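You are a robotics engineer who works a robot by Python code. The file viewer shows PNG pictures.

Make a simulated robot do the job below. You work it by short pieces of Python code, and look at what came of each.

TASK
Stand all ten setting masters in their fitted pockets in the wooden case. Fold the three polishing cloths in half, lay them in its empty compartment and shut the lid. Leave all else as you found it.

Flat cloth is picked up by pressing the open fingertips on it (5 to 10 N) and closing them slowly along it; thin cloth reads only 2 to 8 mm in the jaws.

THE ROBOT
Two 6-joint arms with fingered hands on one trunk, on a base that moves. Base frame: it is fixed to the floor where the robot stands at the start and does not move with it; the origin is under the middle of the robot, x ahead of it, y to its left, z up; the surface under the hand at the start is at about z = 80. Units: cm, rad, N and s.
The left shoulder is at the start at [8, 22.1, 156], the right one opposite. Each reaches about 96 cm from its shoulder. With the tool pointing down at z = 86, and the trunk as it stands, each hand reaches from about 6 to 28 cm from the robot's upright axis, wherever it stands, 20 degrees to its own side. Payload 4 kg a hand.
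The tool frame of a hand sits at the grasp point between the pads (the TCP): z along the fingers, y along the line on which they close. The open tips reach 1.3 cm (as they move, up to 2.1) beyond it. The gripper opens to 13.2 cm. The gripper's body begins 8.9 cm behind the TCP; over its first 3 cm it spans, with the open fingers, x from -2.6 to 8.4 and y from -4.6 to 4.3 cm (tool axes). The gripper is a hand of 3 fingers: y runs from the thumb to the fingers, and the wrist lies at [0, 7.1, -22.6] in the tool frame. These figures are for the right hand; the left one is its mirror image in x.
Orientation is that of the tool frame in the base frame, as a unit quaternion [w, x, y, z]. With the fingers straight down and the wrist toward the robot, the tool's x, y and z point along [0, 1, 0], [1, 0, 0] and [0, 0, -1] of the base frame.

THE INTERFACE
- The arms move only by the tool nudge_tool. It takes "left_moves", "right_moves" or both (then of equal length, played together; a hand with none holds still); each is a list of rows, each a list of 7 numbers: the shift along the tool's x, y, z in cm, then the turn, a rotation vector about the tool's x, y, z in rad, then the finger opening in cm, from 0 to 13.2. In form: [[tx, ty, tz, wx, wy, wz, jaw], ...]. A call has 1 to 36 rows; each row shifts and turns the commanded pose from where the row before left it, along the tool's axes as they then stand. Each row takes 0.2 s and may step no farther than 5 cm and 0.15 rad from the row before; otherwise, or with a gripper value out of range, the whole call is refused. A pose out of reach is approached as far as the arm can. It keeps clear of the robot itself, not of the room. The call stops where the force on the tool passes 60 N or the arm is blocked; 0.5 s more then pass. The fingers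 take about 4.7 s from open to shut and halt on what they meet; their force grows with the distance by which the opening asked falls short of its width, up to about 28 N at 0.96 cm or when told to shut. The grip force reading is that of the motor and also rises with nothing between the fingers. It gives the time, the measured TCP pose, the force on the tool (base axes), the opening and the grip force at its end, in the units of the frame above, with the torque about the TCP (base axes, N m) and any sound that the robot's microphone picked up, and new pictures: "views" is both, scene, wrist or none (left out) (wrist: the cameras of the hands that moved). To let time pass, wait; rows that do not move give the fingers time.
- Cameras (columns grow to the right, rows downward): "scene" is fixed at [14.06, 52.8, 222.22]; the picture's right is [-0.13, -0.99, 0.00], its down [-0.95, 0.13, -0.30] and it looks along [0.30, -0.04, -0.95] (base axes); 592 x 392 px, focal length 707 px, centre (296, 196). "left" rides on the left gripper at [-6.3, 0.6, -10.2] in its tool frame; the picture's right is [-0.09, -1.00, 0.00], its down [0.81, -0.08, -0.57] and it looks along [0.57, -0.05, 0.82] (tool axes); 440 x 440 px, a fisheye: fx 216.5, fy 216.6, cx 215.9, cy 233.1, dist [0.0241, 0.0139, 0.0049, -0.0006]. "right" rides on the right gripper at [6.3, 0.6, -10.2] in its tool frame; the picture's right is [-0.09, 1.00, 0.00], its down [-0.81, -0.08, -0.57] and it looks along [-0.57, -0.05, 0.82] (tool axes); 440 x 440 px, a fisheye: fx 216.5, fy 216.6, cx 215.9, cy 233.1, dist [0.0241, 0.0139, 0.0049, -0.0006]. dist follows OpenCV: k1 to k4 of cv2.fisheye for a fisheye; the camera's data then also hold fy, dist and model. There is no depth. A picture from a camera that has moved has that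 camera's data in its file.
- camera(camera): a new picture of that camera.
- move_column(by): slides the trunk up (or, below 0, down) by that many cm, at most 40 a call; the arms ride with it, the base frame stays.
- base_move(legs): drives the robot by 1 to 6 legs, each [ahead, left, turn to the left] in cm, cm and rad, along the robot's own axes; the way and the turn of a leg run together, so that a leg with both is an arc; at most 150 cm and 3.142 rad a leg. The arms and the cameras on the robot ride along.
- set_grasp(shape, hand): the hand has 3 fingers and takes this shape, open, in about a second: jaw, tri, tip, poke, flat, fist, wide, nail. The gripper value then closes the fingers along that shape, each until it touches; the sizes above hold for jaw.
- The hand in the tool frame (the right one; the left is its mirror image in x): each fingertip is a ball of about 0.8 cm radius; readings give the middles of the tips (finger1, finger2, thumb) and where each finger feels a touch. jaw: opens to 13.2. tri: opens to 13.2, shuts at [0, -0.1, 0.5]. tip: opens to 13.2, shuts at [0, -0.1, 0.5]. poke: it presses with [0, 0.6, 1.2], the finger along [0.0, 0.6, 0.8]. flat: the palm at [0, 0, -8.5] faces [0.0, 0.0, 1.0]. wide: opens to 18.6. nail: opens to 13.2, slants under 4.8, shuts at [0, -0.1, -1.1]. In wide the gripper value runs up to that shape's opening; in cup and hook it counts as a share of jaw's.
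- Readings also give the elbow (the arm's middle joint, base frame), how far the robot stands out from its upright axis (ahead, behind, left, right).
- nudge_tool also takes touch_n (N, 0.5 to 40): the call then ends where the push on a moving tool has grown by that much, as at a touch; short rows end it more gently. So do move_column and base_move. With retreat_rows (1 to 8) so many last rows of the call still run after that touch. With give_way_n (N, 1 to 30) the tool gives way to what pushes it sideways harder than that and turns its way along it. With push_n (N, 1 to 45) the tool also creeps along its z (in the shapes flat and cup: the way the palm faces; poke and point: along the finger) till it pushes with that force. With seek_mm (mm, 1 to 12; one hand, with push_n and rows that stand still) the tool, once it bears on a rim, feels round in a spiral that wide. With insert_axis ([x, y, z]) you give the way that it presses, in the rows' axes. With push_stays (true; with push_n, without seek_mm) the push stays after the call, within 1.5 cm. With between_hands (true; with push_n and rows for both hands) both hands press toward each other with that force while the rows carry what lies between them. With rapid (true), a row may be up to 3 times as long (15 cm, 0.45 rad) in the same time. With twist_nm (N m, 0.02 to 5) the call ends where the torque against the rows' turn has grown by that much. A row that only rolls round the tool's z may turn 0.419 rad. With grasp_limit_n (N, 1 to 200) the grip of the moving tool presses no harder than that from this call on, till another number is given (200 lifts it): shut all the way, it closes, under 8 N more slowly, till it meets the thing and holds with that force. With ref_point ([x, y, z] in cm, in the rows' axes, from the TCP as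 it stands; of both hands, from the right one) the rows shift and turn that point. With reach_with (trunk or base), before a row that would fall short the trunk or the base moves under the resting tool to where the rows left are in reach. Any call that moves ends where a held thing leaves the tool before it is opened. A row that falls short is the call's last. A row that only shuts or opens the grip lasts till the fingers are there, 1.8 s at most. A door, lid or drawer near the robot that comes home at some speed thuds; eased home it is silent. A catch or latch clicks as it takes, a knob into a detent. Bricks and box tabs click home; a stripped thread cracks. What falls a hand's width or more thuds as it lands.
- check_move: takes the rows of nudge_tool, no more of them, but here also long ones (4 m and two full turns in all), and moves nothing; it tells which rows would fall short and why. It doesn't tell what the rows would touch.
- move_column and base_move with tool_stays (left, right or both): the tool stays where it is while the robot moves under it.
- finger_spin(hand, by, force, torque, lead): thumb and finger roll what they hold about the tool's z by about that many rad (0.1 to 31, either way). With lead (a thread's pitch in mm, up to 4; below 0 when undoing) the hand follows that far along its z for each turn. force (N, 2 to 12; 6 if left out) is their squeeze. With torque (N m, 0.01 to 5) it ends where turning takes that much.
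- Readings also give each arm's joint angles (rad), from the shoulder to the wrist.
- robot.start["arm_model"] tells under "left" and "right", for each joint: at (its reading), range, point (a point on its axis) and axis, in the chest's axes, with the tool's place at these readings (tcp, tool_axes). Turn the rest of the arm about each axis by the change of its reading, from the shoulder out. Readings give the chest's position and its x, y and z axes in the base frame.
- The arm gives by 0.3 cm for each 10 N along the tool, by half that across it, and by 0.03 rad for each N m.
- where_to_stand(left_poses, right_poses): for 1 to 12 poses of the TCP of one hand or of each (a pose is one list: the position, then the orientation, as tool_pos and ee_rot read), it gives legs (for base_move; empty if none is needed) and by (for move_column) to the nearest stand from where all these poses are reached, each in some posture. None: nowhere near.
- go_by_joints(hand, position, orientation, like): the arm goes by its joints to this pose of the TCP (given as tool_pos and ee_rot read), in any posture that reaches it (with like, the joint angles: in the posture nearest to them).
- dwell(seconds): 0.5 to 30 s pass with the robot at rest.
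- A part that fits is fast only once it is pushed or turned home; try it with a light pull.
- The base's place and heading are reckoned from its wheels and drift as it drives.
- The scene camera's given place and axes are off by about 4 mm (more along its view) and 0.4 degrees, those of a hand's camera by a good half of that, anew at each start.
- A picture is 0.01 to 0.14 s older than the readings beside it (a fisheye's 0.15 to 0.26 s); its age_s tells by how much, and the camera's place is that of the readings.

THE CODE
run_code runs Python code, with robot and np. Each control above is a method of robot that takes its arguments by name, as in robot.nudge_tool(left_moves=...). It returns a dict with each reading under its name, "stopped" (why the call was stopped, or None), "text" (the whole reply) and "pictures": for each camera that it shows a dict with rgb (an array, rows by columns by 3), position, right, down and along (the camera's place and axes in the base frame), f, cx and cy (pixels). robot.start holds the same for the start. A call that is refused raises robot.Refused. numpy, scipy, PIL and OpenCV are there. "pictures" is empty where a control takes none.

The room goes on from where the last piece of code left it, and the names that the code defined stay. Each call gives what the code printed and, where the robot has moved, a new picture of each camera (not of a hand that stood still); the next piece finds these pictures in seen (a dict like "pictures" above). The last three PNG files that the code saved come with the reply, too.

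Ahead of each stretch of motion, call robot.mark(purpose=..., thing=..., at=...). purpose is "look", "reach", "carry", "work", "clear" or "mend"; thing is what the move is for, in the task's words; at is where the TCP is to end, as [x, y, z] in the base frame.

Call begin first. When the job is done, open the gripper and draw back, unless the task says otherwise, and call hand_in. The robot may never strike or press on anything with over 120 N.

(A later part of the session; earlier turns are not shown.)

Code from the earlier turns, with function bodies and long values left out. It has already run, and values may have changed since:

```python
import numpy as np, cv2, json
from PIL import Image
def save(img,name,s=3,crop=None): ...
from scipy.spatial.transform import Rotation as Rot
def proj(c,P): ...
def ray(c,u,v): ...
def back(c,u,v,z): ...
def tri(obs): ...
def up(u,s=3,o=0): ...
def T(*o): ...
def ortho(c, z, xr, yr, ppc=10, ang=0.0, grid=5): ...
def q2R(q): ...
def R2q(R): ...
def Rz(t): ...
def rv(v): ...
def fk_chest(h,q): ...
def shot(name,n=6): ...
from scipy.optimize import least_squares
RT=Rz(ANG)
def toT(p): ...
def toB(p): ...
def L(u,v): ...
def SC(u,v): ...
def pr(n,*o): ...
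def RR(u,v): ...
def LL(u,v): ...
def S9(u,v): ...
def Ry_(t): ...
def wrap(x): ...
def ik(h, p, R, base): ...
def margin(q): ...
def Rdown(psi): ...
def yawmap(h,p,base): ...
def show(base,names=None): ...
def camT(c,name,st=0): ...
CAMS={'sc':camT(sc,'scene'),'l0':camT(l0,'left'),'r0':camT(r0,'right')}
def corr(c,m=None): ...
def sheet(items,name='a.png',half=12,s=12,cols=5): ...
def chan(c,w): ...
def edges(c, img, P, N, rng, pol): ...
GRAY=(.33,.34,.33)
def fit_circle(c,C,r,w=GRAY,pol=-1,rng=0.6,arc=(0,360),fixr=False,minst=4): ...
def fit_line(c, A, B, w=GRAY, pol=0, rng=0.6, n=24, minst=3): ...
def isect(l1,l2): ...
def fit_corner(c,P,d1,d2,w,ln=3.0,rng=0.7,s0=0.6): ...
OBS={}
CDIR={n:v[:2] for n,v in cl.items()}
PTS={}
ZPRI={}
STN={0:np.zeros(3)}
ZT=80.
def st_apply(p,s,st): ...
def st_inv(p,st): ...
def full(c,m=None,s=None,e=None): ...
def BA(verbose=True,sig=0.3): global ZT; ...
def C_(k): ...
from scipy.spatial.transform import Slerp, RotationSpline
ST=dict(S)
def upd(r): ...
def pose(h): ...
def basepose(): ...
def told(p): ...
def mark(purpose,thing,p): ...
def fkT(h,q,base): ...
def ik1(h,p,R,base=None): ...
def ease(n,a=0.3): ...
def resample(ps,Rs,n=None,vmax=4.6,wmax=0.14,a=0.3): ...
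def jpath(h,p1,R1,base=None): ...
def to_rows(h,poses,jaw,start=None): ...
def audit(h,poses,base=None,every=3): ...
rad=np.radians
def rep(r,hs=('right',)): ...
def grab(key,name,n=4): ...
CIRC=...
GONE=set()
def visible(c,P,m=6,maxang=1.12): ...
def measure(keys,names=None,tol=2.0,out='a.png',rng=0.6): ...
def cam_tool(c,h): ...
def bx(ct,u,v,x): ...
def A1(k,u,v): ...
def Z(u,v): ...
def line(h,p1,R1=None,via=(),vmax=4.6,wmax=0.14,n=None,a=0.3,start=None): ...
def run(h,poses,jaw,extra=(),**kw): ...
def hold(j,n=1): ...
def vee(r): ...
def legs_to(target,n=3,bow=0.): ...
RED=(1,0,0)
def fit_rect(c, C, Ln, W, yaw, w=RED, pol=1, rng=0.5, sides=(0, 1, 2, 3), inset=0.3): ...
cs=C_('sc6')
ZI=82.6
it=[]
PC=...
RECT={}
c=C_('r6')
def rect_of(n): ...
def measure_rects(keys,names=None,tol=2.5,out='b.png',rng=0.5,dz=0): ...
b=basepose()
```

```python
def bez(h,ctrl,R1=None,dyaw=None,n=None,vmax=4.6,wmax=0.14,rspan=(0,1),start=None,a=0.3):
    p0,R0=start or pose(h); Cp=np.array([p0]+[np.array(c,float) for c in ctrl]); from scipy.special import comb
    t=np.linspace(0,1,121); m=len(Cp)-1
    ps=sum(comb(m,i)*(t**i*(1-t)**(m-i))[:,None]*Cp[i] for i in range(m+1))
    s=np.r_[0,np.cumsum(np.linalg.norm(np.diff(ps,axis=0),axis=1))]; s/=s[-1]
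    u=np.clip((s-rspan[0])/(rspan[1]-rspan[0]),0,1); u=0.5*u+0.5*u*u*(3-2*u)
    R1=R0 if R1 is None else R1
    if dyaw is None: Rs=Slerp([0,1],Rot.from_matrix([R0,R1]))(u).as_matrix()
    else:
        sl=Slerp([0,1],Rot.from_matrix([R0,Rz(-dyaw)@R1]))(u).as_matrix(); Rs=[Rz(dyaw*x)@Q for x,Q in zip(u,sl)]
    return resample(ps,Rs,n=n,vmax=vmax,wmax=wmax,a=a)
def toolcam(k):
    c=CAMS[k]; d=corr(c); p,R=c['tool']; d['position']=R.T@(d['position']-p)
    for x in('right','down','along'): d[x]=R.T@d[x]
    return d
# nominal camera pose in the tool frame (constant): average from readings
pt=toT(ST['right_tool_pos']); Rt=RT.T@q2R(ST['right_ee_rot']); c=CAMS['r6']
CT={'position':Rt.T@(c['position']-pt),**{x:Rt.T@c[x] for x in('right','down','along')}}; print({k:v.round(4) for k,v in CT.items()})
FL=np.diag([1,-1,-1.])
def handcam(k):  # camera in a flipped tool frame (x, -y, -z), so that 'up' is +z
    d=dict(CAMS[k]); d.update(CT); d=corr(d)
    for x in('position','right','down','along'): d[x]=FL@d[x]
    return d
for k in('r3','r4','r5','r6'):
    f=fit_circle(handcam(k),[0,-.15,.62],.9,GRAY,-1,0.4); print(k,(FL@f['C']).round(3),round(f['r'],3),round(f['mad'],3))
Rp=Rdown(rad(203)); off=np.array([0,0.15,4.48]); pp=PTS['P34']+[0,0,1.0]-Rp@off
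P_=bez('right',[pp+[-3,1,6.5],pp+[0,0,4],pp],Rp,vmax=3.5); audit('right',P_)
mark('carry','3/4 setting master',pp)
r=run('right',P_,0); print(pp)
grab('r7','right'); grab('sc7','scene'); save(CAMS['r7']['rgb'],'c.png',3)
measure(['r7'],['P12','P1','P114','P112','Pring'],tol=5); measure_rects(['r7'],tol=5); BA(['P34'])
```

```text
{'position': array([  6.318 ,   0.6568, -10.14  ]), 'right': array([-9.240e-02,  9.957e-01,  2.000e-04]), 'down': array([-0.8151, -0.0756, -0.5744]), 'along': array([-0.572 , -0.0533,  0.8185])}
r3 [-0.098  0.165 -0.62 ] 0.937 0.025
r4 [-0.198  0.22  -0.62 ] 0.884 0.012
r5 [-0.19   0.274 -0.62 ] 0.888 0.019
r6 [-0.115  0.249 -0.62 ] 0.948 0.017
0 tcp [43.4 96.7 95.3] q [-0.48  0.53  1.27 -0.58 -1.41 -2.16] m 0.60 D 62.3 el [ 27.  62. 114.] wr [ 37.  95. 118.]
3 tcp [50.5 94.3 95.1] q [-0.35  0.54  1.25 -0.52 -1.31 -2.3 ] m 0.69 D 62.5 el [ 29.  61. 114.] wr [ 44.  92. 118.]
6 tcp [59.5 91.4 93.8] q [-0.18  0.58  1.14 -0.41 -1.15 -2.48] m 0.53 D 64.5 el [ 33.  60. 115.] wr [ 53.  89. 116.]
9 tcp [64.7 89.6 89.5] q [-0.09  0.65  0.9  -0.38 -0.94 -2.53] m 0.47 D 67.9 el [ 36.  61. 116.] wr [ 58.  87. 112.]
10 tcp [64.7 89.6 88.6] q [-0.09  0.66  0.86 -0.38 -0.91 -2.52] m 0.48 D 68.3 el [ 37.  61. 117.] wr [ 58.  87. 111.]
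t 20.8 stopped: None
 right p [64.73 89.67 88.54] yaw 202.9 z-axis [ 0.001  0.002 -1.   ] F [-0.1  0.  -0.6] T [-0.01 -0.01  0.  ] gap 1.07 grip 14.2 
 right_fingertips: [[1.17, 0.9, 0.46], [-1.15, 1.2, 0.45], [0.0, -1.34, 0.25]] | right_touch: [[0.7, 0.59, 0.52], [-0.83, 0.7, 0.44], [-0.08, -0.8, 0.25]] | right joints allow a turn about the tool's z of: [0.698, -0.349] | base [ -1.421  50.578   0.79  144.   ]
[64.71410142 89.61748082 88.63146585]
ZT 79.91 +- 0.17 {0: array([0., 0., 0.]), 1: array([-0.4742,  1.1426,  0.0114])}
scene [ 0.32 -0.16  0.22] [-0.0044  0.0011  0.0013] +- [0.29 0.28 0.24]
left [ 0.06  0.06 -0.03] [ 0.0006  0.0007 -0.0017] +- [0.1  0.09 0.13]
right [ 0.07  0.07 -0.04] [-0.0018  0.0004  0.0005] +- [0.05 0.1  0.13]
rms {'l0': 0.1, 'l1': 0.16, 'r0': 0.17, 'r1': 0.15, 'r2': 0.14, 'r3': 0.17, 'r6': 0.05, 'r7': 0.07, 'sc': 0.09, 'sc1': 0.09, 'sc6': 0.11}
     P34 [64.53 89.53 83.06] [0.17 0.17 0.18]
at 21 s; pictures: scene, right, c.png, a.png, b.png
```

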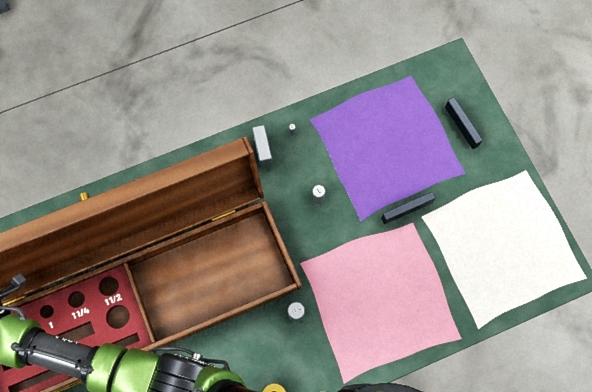

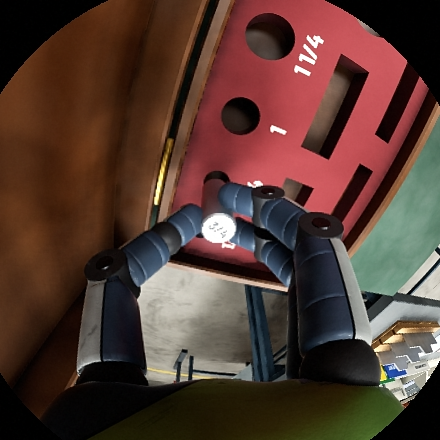

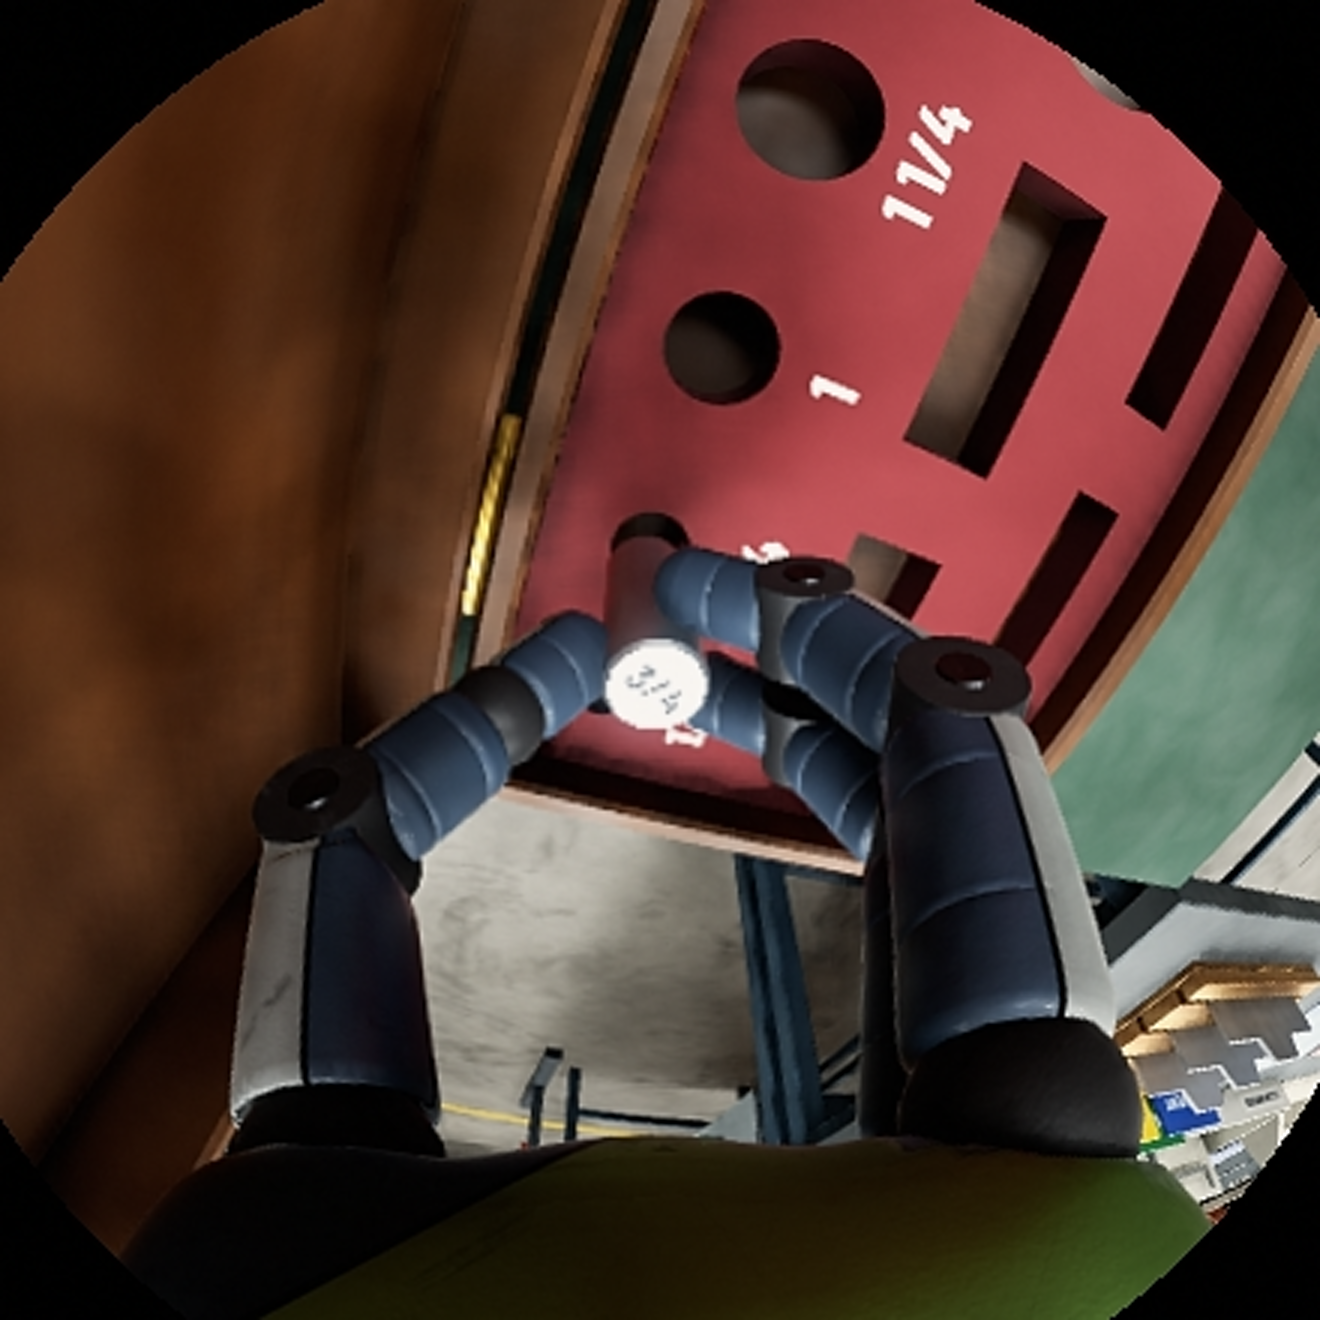

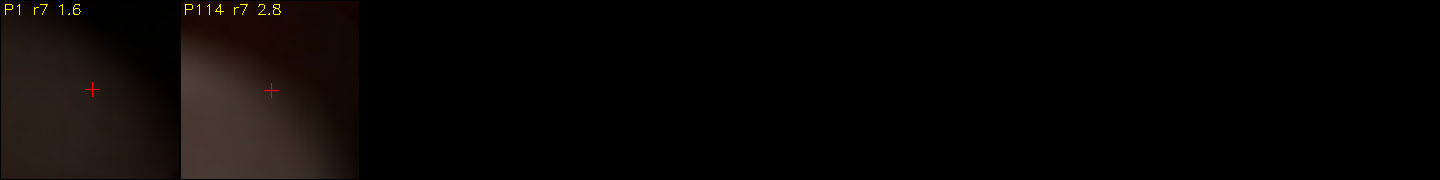

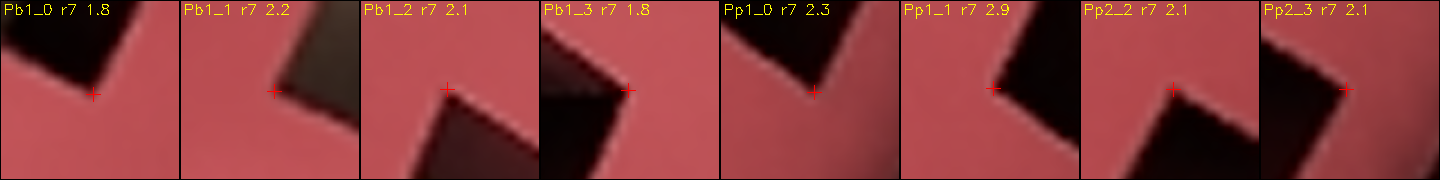

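```python
def circ3(C,r,n=72,ax=None):
    t=np.linspace(0,2*np.pi,n); P=np.stack([r*np.cos(t),r*np.sin(t),0*t],1)
    if ax is not None:
        ax=np.array(ax,float)/np.linalg.norm(ax); P=P@Rot.align_vectors([ax],[[0,0,1]])[0].as_matrix().T
    return P+C
def overlay(c,curves,crop,s,name,gam=1.0):
    im=cv2.resize((255*(c['rgb'][crop[1]:crop[3],crop[0]:crop[2]]/255.)**gam).astype(np.uint8),None,fx=s,fy=s,interpolation=cv2.INTER_CUBIC).copy()
    for P,col in curves:
        uv=(proj(c,P)-crop[:2]+.5)*s-.5; cv2.polylines(im,[(uv*16).astype(np.int32)],False,col,1,cv2.LINE_AA,4)
    if name: Image.fromarray(im).save(name)
    return im
def w2h(k):  # function world-> flipped tool frame, consistent with picture k
    a=C_(k); b=handcam(k); A=np.stack([a['right'],a['down'],a['along']],1); B=np.stack([b['right'],b['down'],b['along']],1); M=B@A.T
    return (lambda P:(np.asarray(P)-a['position'])@M.T+b['position']),M
hc=handcam('r7'); f2,M=w2h('r7'); pk=f2(PTS['P34']); print('pocket in tool',(FL@pk).round(3))
top=fit_circle(hc,[0,-.15,.62],.9,GRAY,-1,0.4); print('top',(FL@top['C']).round(3),top['r'])
f=fit_circle(hc,pk,1.0,RED,1,0.3,arc=(-75,75),fixr=True); print('pocket direct',(FL@f['C']).round(3),f['mad'])
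f=fit_circle(hc,[0,-.2,-4.42],.93,RED,-1,0.3,arc=(-50,50),fixr=True,minst=2); print('foot',(FL@f['C']).round(3),f['mad'])
im1=overlay(hc,[(circ3(pk,1.0),(0,255,0)),(circ3(f['C'],.93),(0,255,255)),(circ3(top['C'],top['r']),(255,0,255))],np.array([185,160,255,250]),11,None,0.6)
h3=handcam('r3'); h6=handcam('r6')
im2=overlay(h6,[(circ3(f['C'],.93),(0,255,255))],np.array([185,160,255,250]),11,None,0.8)
Image.fromarray(np.hstack([im1,im2])).save('a.png')
```

```text
pocket in tool [-0.05   0.116  5.522]
top [-0.218  0.248 -0.62 ] 0.9111234886157717
pocket direct [0.016 0.185 5.522] 0.006810913133854124
foot [-0.137  0.045  4.42 ] 0.0093145183467081
at 21 s; pictures: a.png
```

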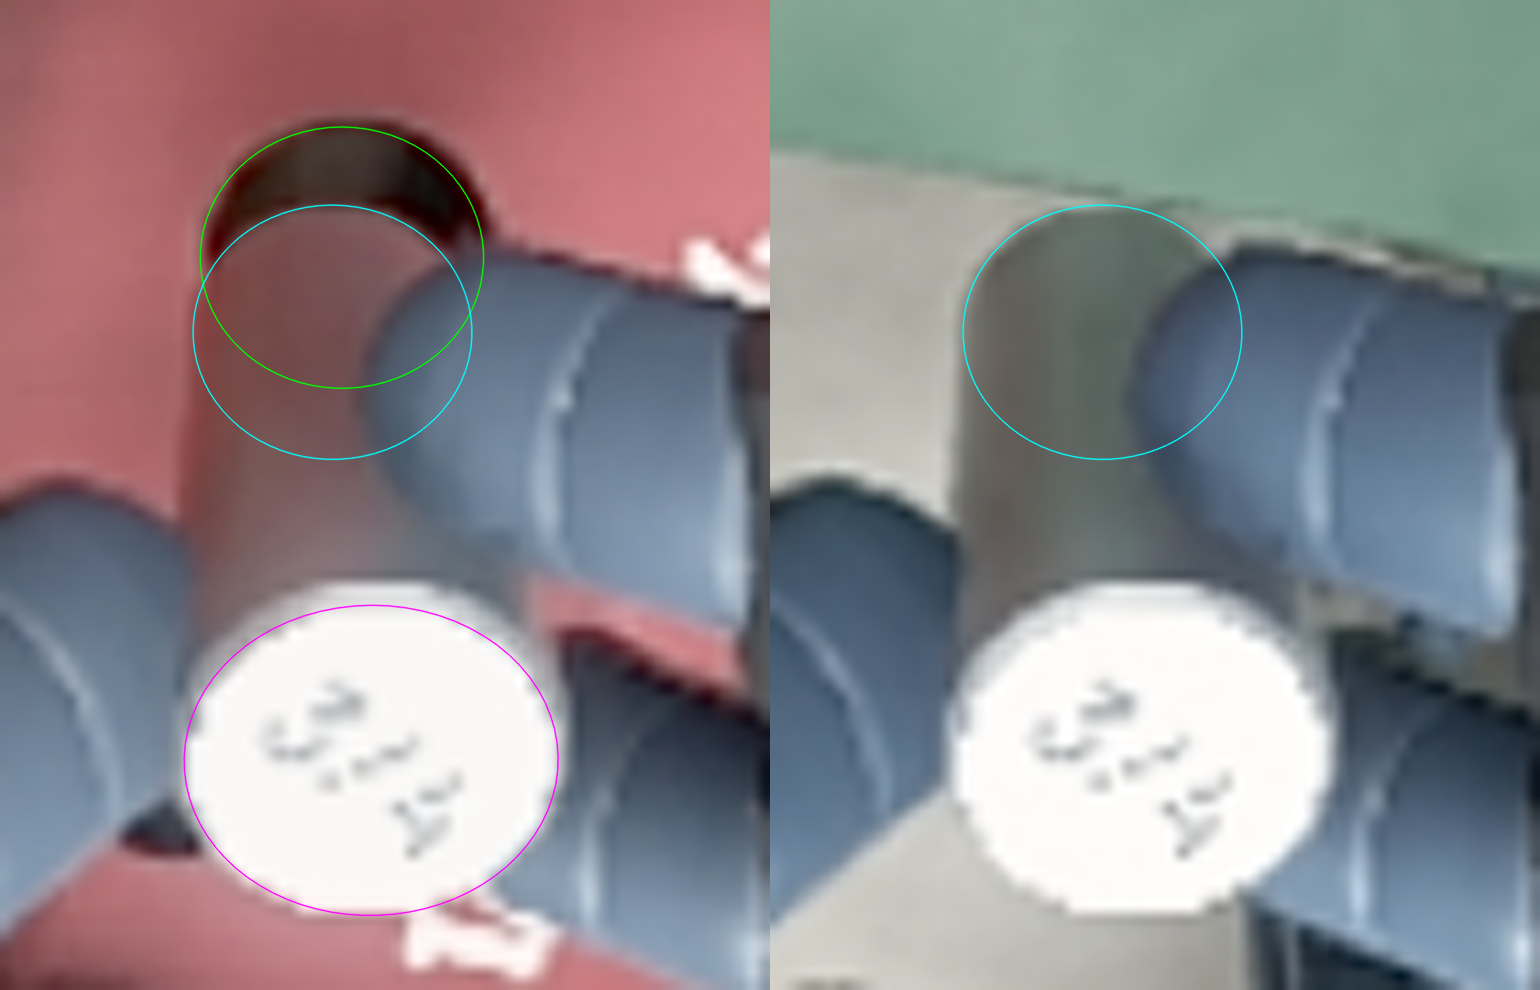

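```python
c=C_('r7'); d=ray(c,up(1060),up(222)); o=c['position']; K=PTS['Pb1_3']; t=((K-o)[:2]@d[:2])/(d[:2]@d[:2]); print('floor',(o+t*d).round(2),K.round(2))
print('P1 r',fit_circle(c,PTS['P1'],1.32,RED,1)['r'],'P114 r',fit_circle(c,PTS['P114'],1.64,RED,1)['r'])
ZF=(o+t*d)[2]
def aligned(h,foot,axis,pocket_t):
    # foot, axis (pointing down), pocket_t in tool frame -> R, function(z of foot above rim)->tcp
    p,R=pose(h); Pw=p+R@np.asarray(pocket_t); a=R@np.asarray(axis,float); a/=np.linalg.norm(a)
    Q=Rot.align_vectors([[0,0,-1]],[a])[0].as_matrix()@R
    return Q,(lambda dz:Pw+[0,0,dz]-Q@np.asarray(foot))
Q,at=aligned('right',[-0.08,0.055,4.35],[0,-0.19,5.0],[-0.01,0.175,5.52])
dep=PTS['P34'][2]-ZF; print('depth',dep)
P_=[(at(z),Q) for z in(0.75,0.4,0.2,0.0,-0.2,-0.45,-0.8,-1.2,-1.55,-dep+0.45,-dep+0.25,-dep+0.1)]
mark('carry','3/4 setting master',P_[-1][0])
r=run('right',P_,0,touch_n=4); print(P_[-1][0])
grab('r8','right'); save(CAMS['r8']['rgb'],'a.png',6,(120,120,320,320))
```

```text
floor [56.7  76.8  80.85] [56.73 76.76 83.06]
P1 r 1.3544200448138983 P114 r 1.671412227817976
depth 2.2124416652590497
t 24.1 stopped: stopped in row 12 (right hand): the force on the tool changed by as much as was asked; the commanded pose now lies on the row's line, as far along as the tool got
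 right p [64.74 89.57 85.5 ] yaw 202.9 z-axis [-0.032 -0.012 -0.999] F [-0.3  0.1  1.9] T [-0.03  0.01  0.  ] gap 1.15 grip 13.7 
 right_fingertips: [[1.17, 0.9, 0.46], [-1.16, 1.1, 0.5], [0.0, -1.34, 0.25]] | right_touch: [[0.75, 0.64, 0.4], [-0.75, 0.72, 0.51], [-0.07, -0.78, 0.32]] | right joints allow a turn about the tool's z of: [0.349, -0.349] | stopped in row 12 (right hand): the force on the tool changed by as much as was asked; the commanded pose now lies on the row's line, as far along as the tool got | base [ -1.492  50.395   0.791 143.99 ]
[64.69951695 89.51757763 85.25203836]
at 24 s; pictures: scene, right, a.png
```

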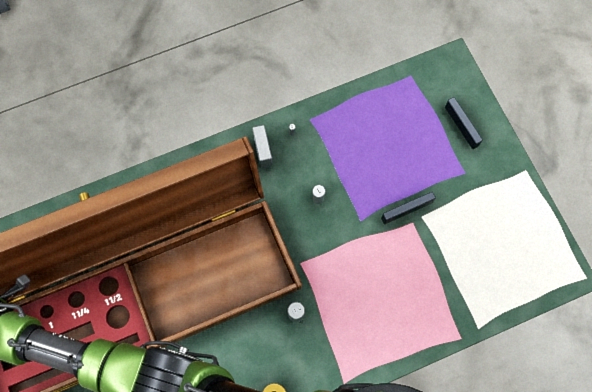

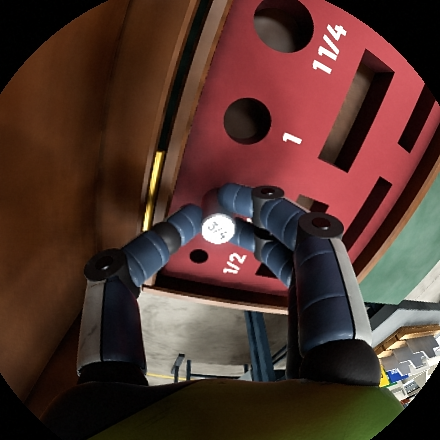

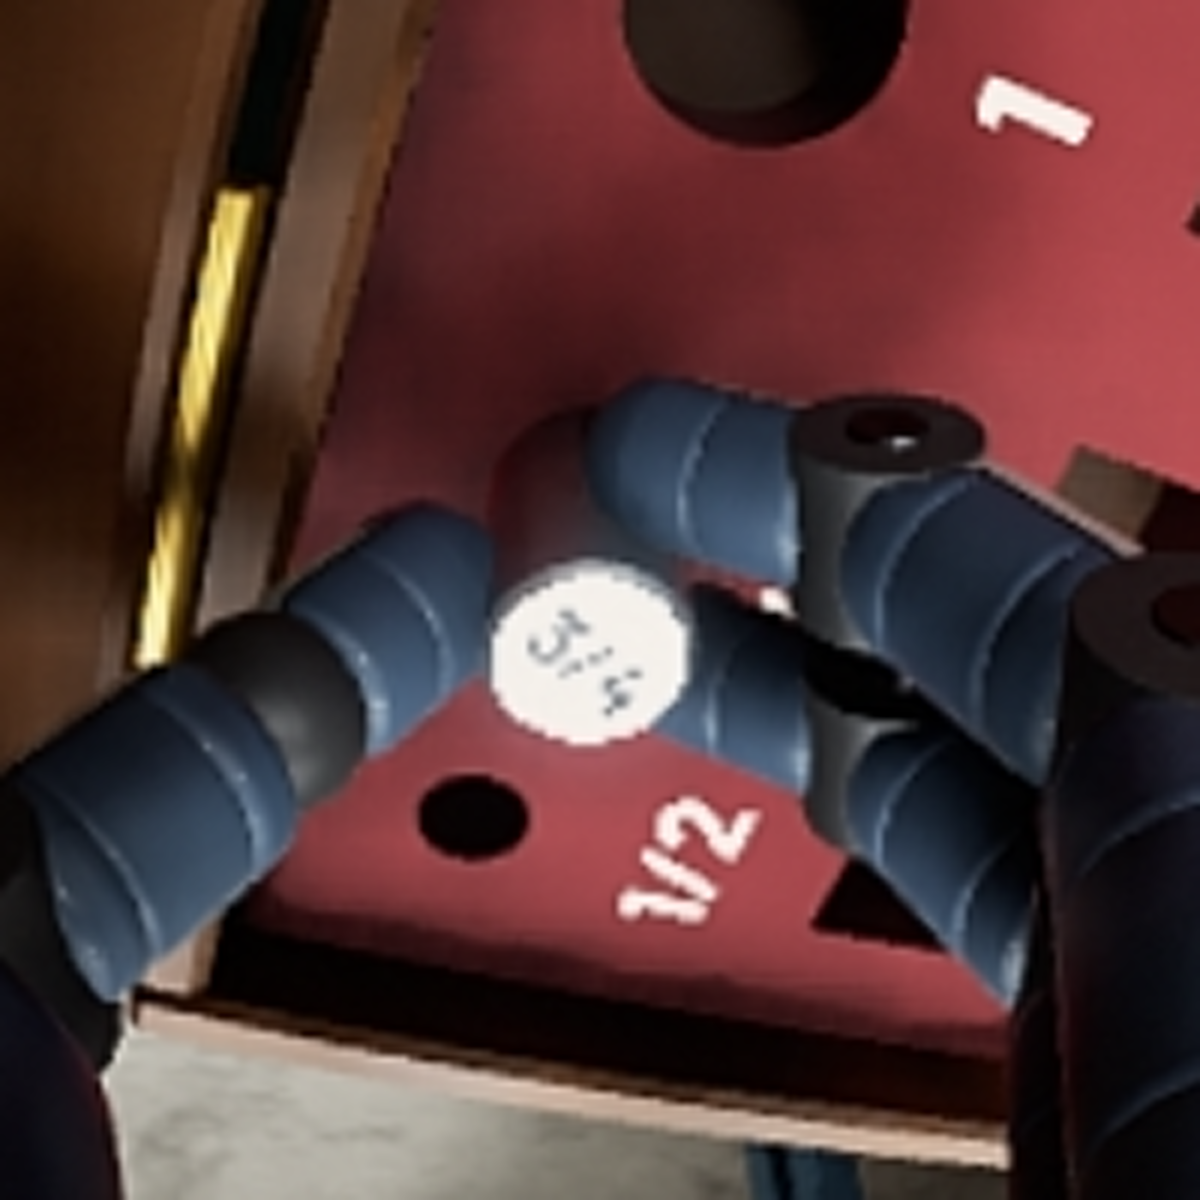

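```python
measure(['r8'],['P12','P1','P114'],tol=3,out=None); measure_rects(['r8'],['Pb1'],tol=3,out=None)
def box_curves(C,Ln,W,yaw,z0=None):
    z0=ZT if z0 is None else z0
    C=np.array(C,float); u=np.array([np.cos(yaw),np.sin(yaw),0]); v=np.array([-u[1],u[0],0])
    K=[C+Ln/2*u+W/2*v,C+Ln/2*u-W/2*v,C-Ln/2*u-W/2*v,C-Ln/2*u+W/2*v]; out=[]
    for i in range(4):
        A,B=K[i],K[(i+1)%4]; out.append((np.linspace(A,B,12),(0,255,0))); out.append((np.linspace(A,[A[0],A[1],z0],6),(255,255,0)))
        out.append((np.linspace([A[0],A[1],z0],[B[0],B[1],z0],12),(255,120,0)))
    return out
def auto_overlay(keys,curves,name,size=500,gam=0.7,cols=3,camf=None):
    ts=[]
    for k in keys:
        c=(camf or C_)(k); uv=np.vstack([proj(c,P) for P,_ in curves]); m=(uv.min(0)+uv.max(0))/2; hw=int((uv.max(0)-uv.min(0)).max()/2+8)
        H,W=c['rgb'].shape[:2]; hw=min(hw,min(H,W)//2); x0=int(np.clip(m[0]-hw,0,W-2*hw)); y0=int(np.clip(m[1]-hw,0,H-2*hw)); s=size/(2*hw)
        t=cv2.resize(overlay(c,curves,np.array([x0,y0,x0+2*hw,y0+2*hw]),s,None,gam),(size,size)); cv2.putText(t,k,(4,16),0,.6,(255,255,0),1); ts.append(t)
    while len(ts)%cols and len(ts)>cols: ts.append(np.zeros_like(ts[0]))
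    Image.fromarray(np.vstack([np.hstack(ts[i:i+cols]) for i in range(0,len(ts),cols)])).save(name)
def fit_box(keys,C,Ln,W,yaw,w=(0.2,0.2,0.6),rng=0.35,fix=None,camf=None,z0=None,verbose=True):
    # multi-view fit of the top face's edges
    x=np.array([*C,Ln,W,yaw],float)
    def segs(x):
        u=np.array([np.cos(x[5]),np.sin(x[5]),0]); v=np.array([-u[1],u[0],0]); C=x[:3]
        K=[C+x[3]/2*u+x[4]/2*v,C+x[3]/2*u-x[4]/2*v,C-x[3]/2*u-x[4]/2*v,C-x[3]/2*u+x[4]/2*v]; return [(K[i],K[(i+1)%4]) for i in range(4)]
    for it in range(3):
        M=[]
        for k in keys:
            c=(camf or C_)(k); img=chan(c,w)
            for i,(A,B) in enumerate(segs(x)):
                l=np.linalg.norm(B-A); d=(B-A)/l; N=np.cross([0,0,1],d); n=max(6,int(l*2.5)); P=A+np.linspace(.25,l-.25,n)[:,None]*d
                off,st=edges(c,img,P,np.tile(N,(n,1)),rng if it==0 else 0.22,0)
                for j in np.where(st>3)[0]:
                    E=P[j]+off[j]*N
                    if visible(c,E,2): M.append((i,c['position'],(E-c['position'])/np.linalg.norm(E-c['position']),c['f']/np.linalg.norm(E-c['position'])))
        I=np.array([m[0] for m in M]); O=np.array([m[1] for m in M]); D=np.array([m[2] for m in M]); Sx=np.array([m[3] for m in M])
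        def res(y):
            sg=np.array(segs(y)); A=sg[I,0]; d=sg[I,1]-A; n=np.cross(D,d); n/=np.linalg.norm(n,axis=1)[:,None]
            r=np.einsum('ij,ij->i',A-O,n)*Sx
            return np.r_[r,[(y[i]-v)*100 for i,v in (fix or {}).items()]]
        s=least_squares(res,x,loss='cauchy',f_scale=0.3); x=s.x
    if verbose: print('box',x[:5].round(2),'yaw %.2f'%np.degrees(x[5]),'n',len(M),'mad px %.2f'%np.median(np.abs(s.fun)))
    return x
BOX={}
BOX['bar2']=fit_box(['sc6','r0','r1','l0'],[68.2,-9.6,83.7],11.4,1.6,rad(5.6))
BOX['bar1']=fit_box(['sc6','l1'],[56.0,9.6,83.7],11.4,1.6,rad(89.5))
BOX['blk']=fit_box(['sc6','l1','l0'],[80.0,31.7,85.0],7.62,2.54,rad(-11))
for n,ks,o in(('bar2',['sc6','r0','r1','l0','r2','r3'],'a.png'),('bar1',['sc6','l1','l0'],'b.png'),('blk',['sc6','l1','l0'],'c.png')):
    x=BOX[n]; auto_overlay(ks,box_curves(x[:3],*x[3:]),o)
```

```text
box [68.39 -9.59 83.6  11.35  1.45] yaw 5.29 n 270 mad px 0.18
box [55.87  9.54 83.61 11.18  1.39] yaw 91.14 n 132 mad px 0.05
box [80.   32.06 84.79  7.64  2.53] yaw -10.45 n 150 mad px 0.09
at 24 s; pictures: a.png, b.png, c.png
```

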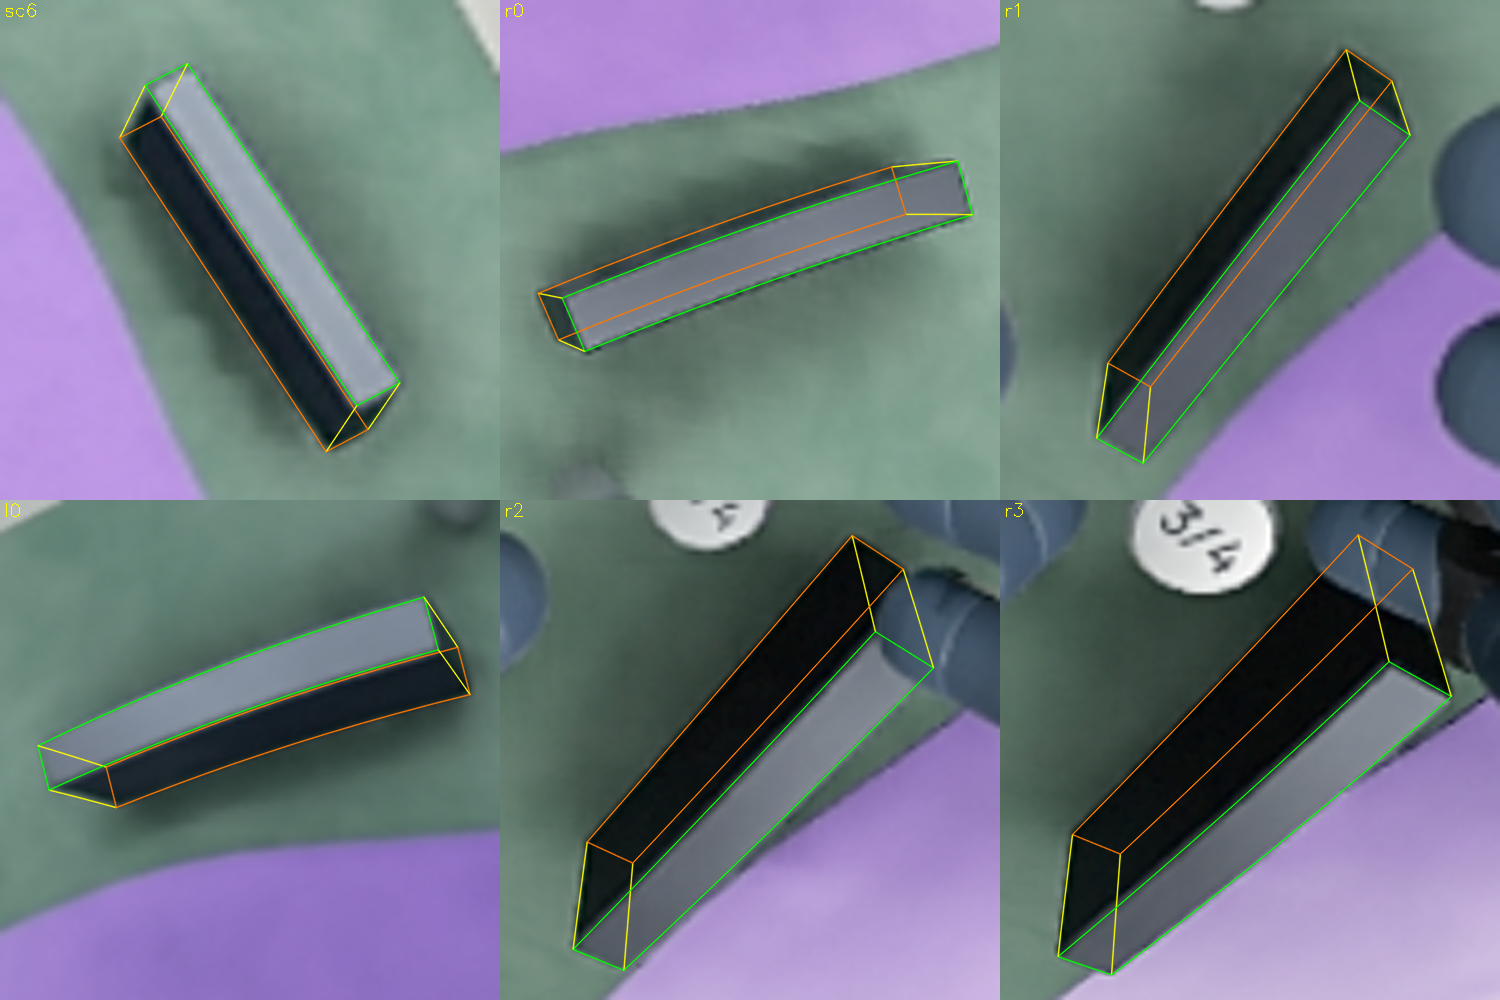

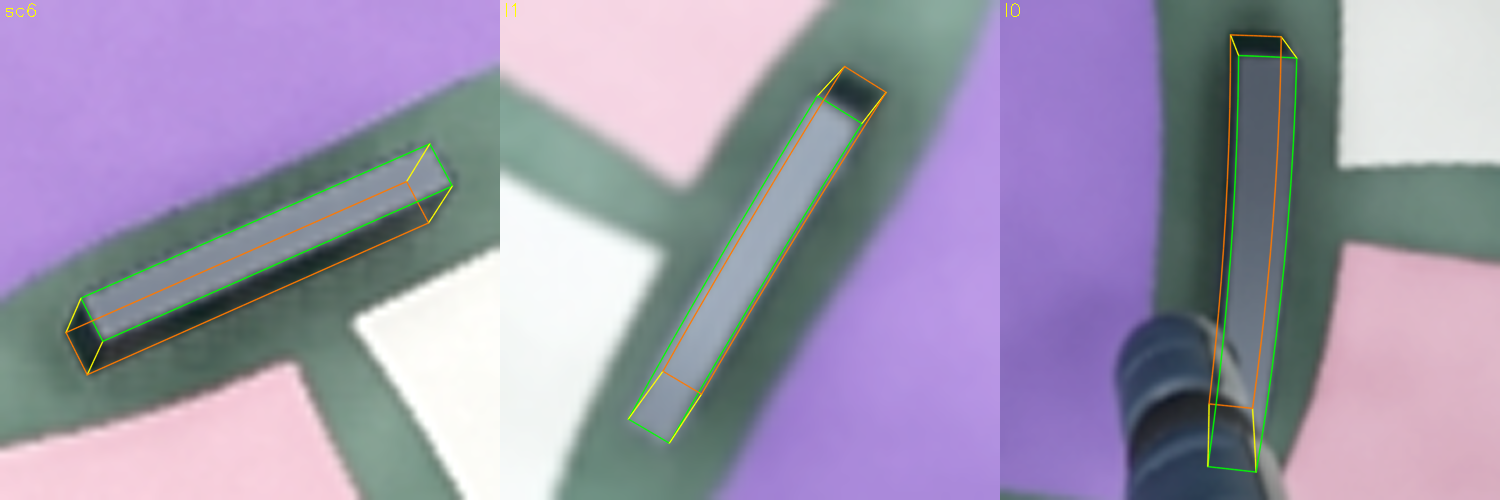

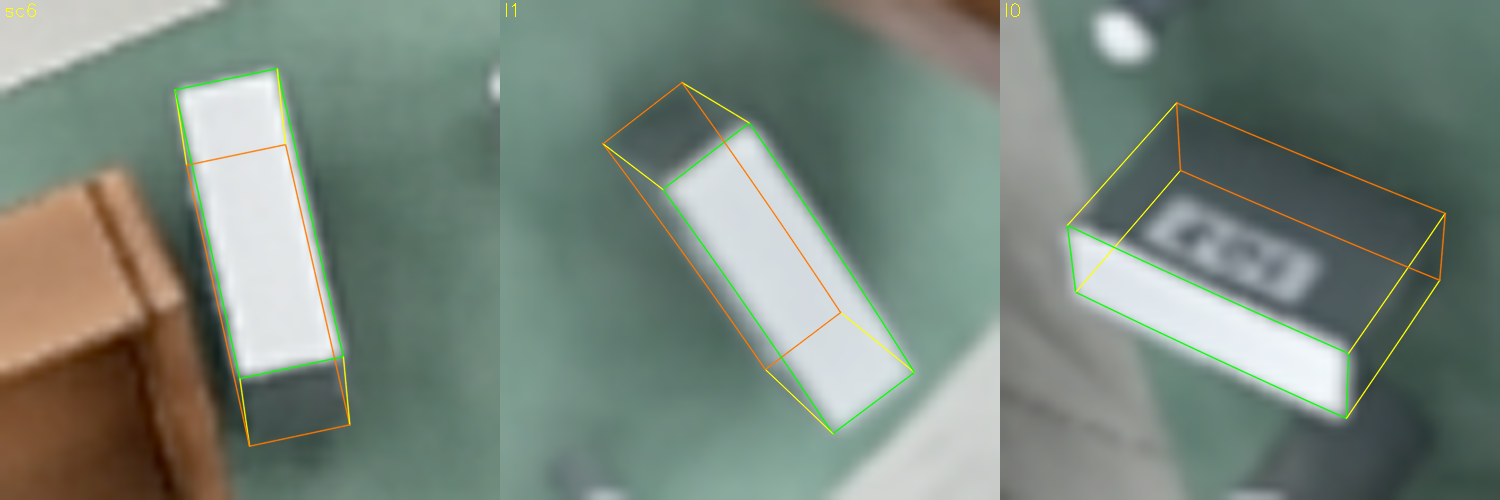

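```python
from scipy.special import comb
def arc(h,p1,R1,mids,lift=2.5,drop=0,dyaw=None,rspan=(0.03,0.95),vmax=4.8,wmax=0.145,n=None,start=None,a=0.22,rise=7,fall=6,updir=(0,0,1),dndir=(0,0,1)):
    p0,R0=start or pose(h); p1=np.array(p1,float); uz=np.array(updir,float); dz=np.array(dndir,float)
    A=p0+uz*lift; B=p1+dz*drop
    Cp=np.array([A,A+uz*rise]+[np.array(m,float) for m in mids]+[B+dz*fall,B]); t=np.linspace(0,1,161); m=len(Cp)-1
    ps=sum(comb(m,i)*(t**i*(1-t)**(m-i))[:,None]*Cp[i] for i in range(m+1))
    s=np.r_[0,np.cumsum(np.linalg.norm(np.diff(ps,axis=0),axis=1))]; s/=s[-1]
    u=np.clip((s-rspan[0])/(rspan[1]-rspan[0]),0,1); u=0.6*u+0.4*u*u*(3-2*u)
    if dyaw is None: Rs=list(Slerp([0,1],Rot.from_matrix([R0,R1]))(u).as_matrix())
    else:
        sl=Slerp([0,1],Rot.from_matrix([R0,Rz(-dyaw)@R1]))(u).as_matrix(); Rs=[Rz(dyaw*x)@Q for x,Q in zip(u,sl)]
    ps=list(ps)
    if lift: ps=[p0]+ps; Rs=[R0]+Rs
    if drop: ps=ps+[p1]; Rs=Rs+[R1]
    return resample(ps,Rs,n=n,vmax=vmax,wmax=wmax,a=a)
# clearance model: spheres of the hand (tool frame, right hand) and arm against lid, case and masters
def hand_spheres(h,gap):
    g=gap/2+0.8; pip=4.6+0.075*gap; dip=g+1.35-0.17*gap; sp=[]
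    for x,s in((1.2,1),(-1.2,1),(0,-1)):
        J=[(x,s*g,.5,.82),(x,s*dip,-1.6,1.0),(x,s*pip,-4.8,1.45),(x,s*3.2,-8.7,1.5)]
        for A,B in zip(J[:-1],J[1:]): sp+=list(np.linspace(A,B,4))
    sg=1 if h=='right' else -1
    sp+=[(0,y,-11,2.9) for y in(-1.8,0,1.8)]+[(sg*x,.6,-10.9,1.9) for x in(3.5,5,6.6)]+[(0,7.07*t*1.0,-14.1-8.46*t,3.9+1.2*t) for t in(0,.33,.66)]+[(0,7.07,-22.56,6.0)]
    return np.array(sp)
def sdbox(P,C,H,Rm=np.eye(3)):
    q=np.abs((P-C)@Rm)-H; return np.linalg.norm(np.maximum(q,0),axis=1)+np.minimum(q.max(1),0)
HINGE=np.array([68.4,0,85.0]); LIDANG=rad(100)
def obstacles(ang=None):
    ang=LIDANG if ang is None else ang
    Rl=rv([0,ang,0]); ob={}
    def lb(n,c,hh): ob[n]=(HINGE+Rl@np.array(c,float),np.array(hh,float),Rl)
    lb('lidtop',(-9.6,67.4,3.0),(9.5,31,.5)); lb('lidfront',(-18.6,67.4,1.75),(.5,31,1.75)); lb('lidback',(-.5,67.4,1.75),(.5,31,1.75)); lb('lidR',(-9.6,36.9,1.75),(9.5,.5,1.75)); lb('lidL',(-9.6,97.9,1.75),(9.5,.5,1.75))
    for n,c,hh in[('front',(49.9,67.4,82.1),(.5,31,2.2)),('back',(67.8,67.4,82.1),(.5,31,2.2)),('wallR',(58.9,36.9,82.1),(9.4,.5,2.2)),('wallL',(58.9,97.9,82.1),(9.4,.5,2.2)),('div',(58.9,66.9,82.1),(9,.4,2.2)),('insert',(58.9,82.5,81.5),(8.5,15.2,1.56)),('table',(57,40,78.9),(31,60,1.0))]: ob[n]=(np.array(c),np.array(hh),np.eye(3))
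    return ob
CYL={'c12':(81.36,24.69,.635,83.6),'c1':(65.69,25.48,1.27,85),'c114':(45.24,39.27,1.59,85),'c112':(79.3,40.3,1.9,85),'ring':(32.3,49.3,2.25,83.8),'c34':(64.55,89.55,.95,86.1)}
def clear(h,poses,gap,skip=(),base=None,ang=None,verbose=True,top=6):
    best={}; gaps=np.broadcast_to(gap,len(poses))
    for i,((p,R),g) in enumerate(zip(poses,gaps)):
        sp=hand_spheres(h,g); P=p+sp[:,:3]@R.T; r=sp[:,3]; s=ik1(h,p,R,base)
        if s is not None:
            P=np.vstack([P,np.linspace(s[2],s[1],9)]); r=np.r_[r,[6,5,4.3,4.3,4.5,5.3,5.5,6,6.8]]
        D={n:sdbox(P,*o)-r for n,o in obstacles(ang).items()}
        for n,x in BOX.items(): D[n]=sdbox(P,np.array([x[0],x[1],x[2]-2]),np.array([x[3]/2,x[4]/2,2]),Rz(x[5]))-r
        for n,(a_,b_,rr,zt) in CYL.items():
            q=np.stack([np.hypot(P[:,0]-a_,P[:,1]-b_)-rr,P[:,2]-zt],1); D[n]=np.linalg.norm(np.maximum(q,0),axis=1)+np.minimum(q.max(1),0)-r
        for n,d in D.items():
            if n not in skip and (n not in best or d.min()<best[n][0]): best[n]=(round(float(d.min()),2),i,int(d.argmin()))
    o=sorted(best.items(),key=lambda kv:kv[1][0])[:top]
    ms=[ik1(h,p,R,base) for p,R in poses]
    if verbose: print('n',len(poses),'clear',o,'| margin',None if any(m is None for m in ms) else (round(min(margin(m[0]) for m in ms),2),round(max(m[3] for m in ms),1),round(max(np.abs(a[0]-b[0]).max() for a,b in zip(ms,ms[1:]+ms[-1:])),2)))
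    return o
x=BOX['bar2']; Rg=Rdown(x[5]+np.pi/2); pg=np.array([x[0],x[1],97.0])
P_=arc('right',pg,Rg,[(55,70,98),(55,15,100)],fall=0,rise=8); jw=np.r_[[2.2]*4,[4.0]*(len(P_)-4)]
clear('right',P_,jw); print(np.round([p for p,_ in P_[:6]],1))
```

```text
n 28 clear [('c34', (0.29, 0, 24)), ('lidback', (1.02, 0, 25)), ('back', (1.03, 0, 24)), ('lidtop', (1.25, 0, 31)), ('insert', (2.08, 0, 24)), ('lidfront', (2.48, 2, 36))] | margin (np.float64(0.34), np.float64(69.9), np.float64(0.19))
[[64.7 89.6 86.5]
 [64.7 89.6 88.2]
 [64.4 88.8 90.3]
 [63.7 86.5 92. ]
 [62.8 83.3 93.4]
 [61.9 79.3 94.4]]
at 24 s; pictures: none, as the robot has not moved
```

```python
def release_go(h,open1,poses,jw,thing,nxt,**kw):
    mark('clear',thing,pose(h)[0]); 
    r=rep(robot.nudge_tool(**{h+'_moves':hold(open1,1)},views='none'),(h,))
    mark('reach',nxt,poses[-1][0])
    return run(h,poses,jw,**kw)
r=release_go('right',2.2,P_,jw,'3/4 setting master','bar setting master')
grab('r9','right'); grab('sc9','scene'); save(CAMS['r9']['rgb'],'c.png',3)
measure(['r9'],[n for n in PTS if n[0]!='P'],tol=8,rng=1.0); BA(['P34'])
```

```text
t 25.5 stopped: None
 right p [64.73 89.55 85.46] yaw 202.9 z-axis [-0.032 -0.012 -0.999] F [-0.5 -0.3  1. ] T [ 0.02 -0.01  0.01] gap 2.2 grip 0.1 
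 left_mean force: [-0.81, 0.56, -0.04] | right_mean force: [-0.12, -0.13, 1.39] | right_fingertips: [[1.16, 1.83, 0.42], [-1.22, 1.9, 0.52], [-0.04, -1.88, 0.37]] | right_touch: [-, -, [0.28, -2.83, 0.55]] | right joints allow a turn about the tool's z of: [0.349, -0.349] | base [ -1.483  50.393   0.791 144.   ]
t 32.3 stopped: None
 right p [68.68 -9.58 97.29] yaw 95.5 z-axis [-0.006  0.    -1.   ] F [-0.1  0.2  0.2] T [-0.02 -0.04  0.  ] gap 3.92 grip 0.0 
 right_fingertips: [[1.21, 2.79, 0.54], [-1.2, 2.79, 0.55], [0.03, -2.9, 0.41]] | right joints allow a turn about the tool's z of: [0.524, -0.524] | base [ -1.492  50.395   0.791 144.   ]
ZT 79.89 +- 0.15 {0: array([0., 0., 0.]), 1: array([-0.2131,  1.0399,  0.0117])}
scene [ 0.25 -0.22  0.39] [-0.0044  0.0016  0.003 ] +- [0.28 0.27 0.17]
left [0.06 0.05 0.02] [ 0.0005  0.0003 -0.0004] +- [0.09 0.09 0.12]
right [0.1  0.04 0.02] [-0.0023 -0.0009  0.0022] +- [0.04 0.09 0.12]
rms {'l0': 0.16, 'l1': 0.17, 'r0': 0.16, 'r1': 0.19, 'r2': 0.13, 'r3': 0.18, 'r6': 0.05, 'r7': 0.07, 'r8': 0.07, 'r9': 1.09, 'sc': 0.1, 'sc1': 0.09, 'sc6': 0.11}
bad [('puFL', 'r9', array([-1.1,  4.1]))]
     P34 [64.68 89.43 83.07] [0.12 0.09 0.15]
at 32 s; pictures: scene, right, c.png, a.png
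```

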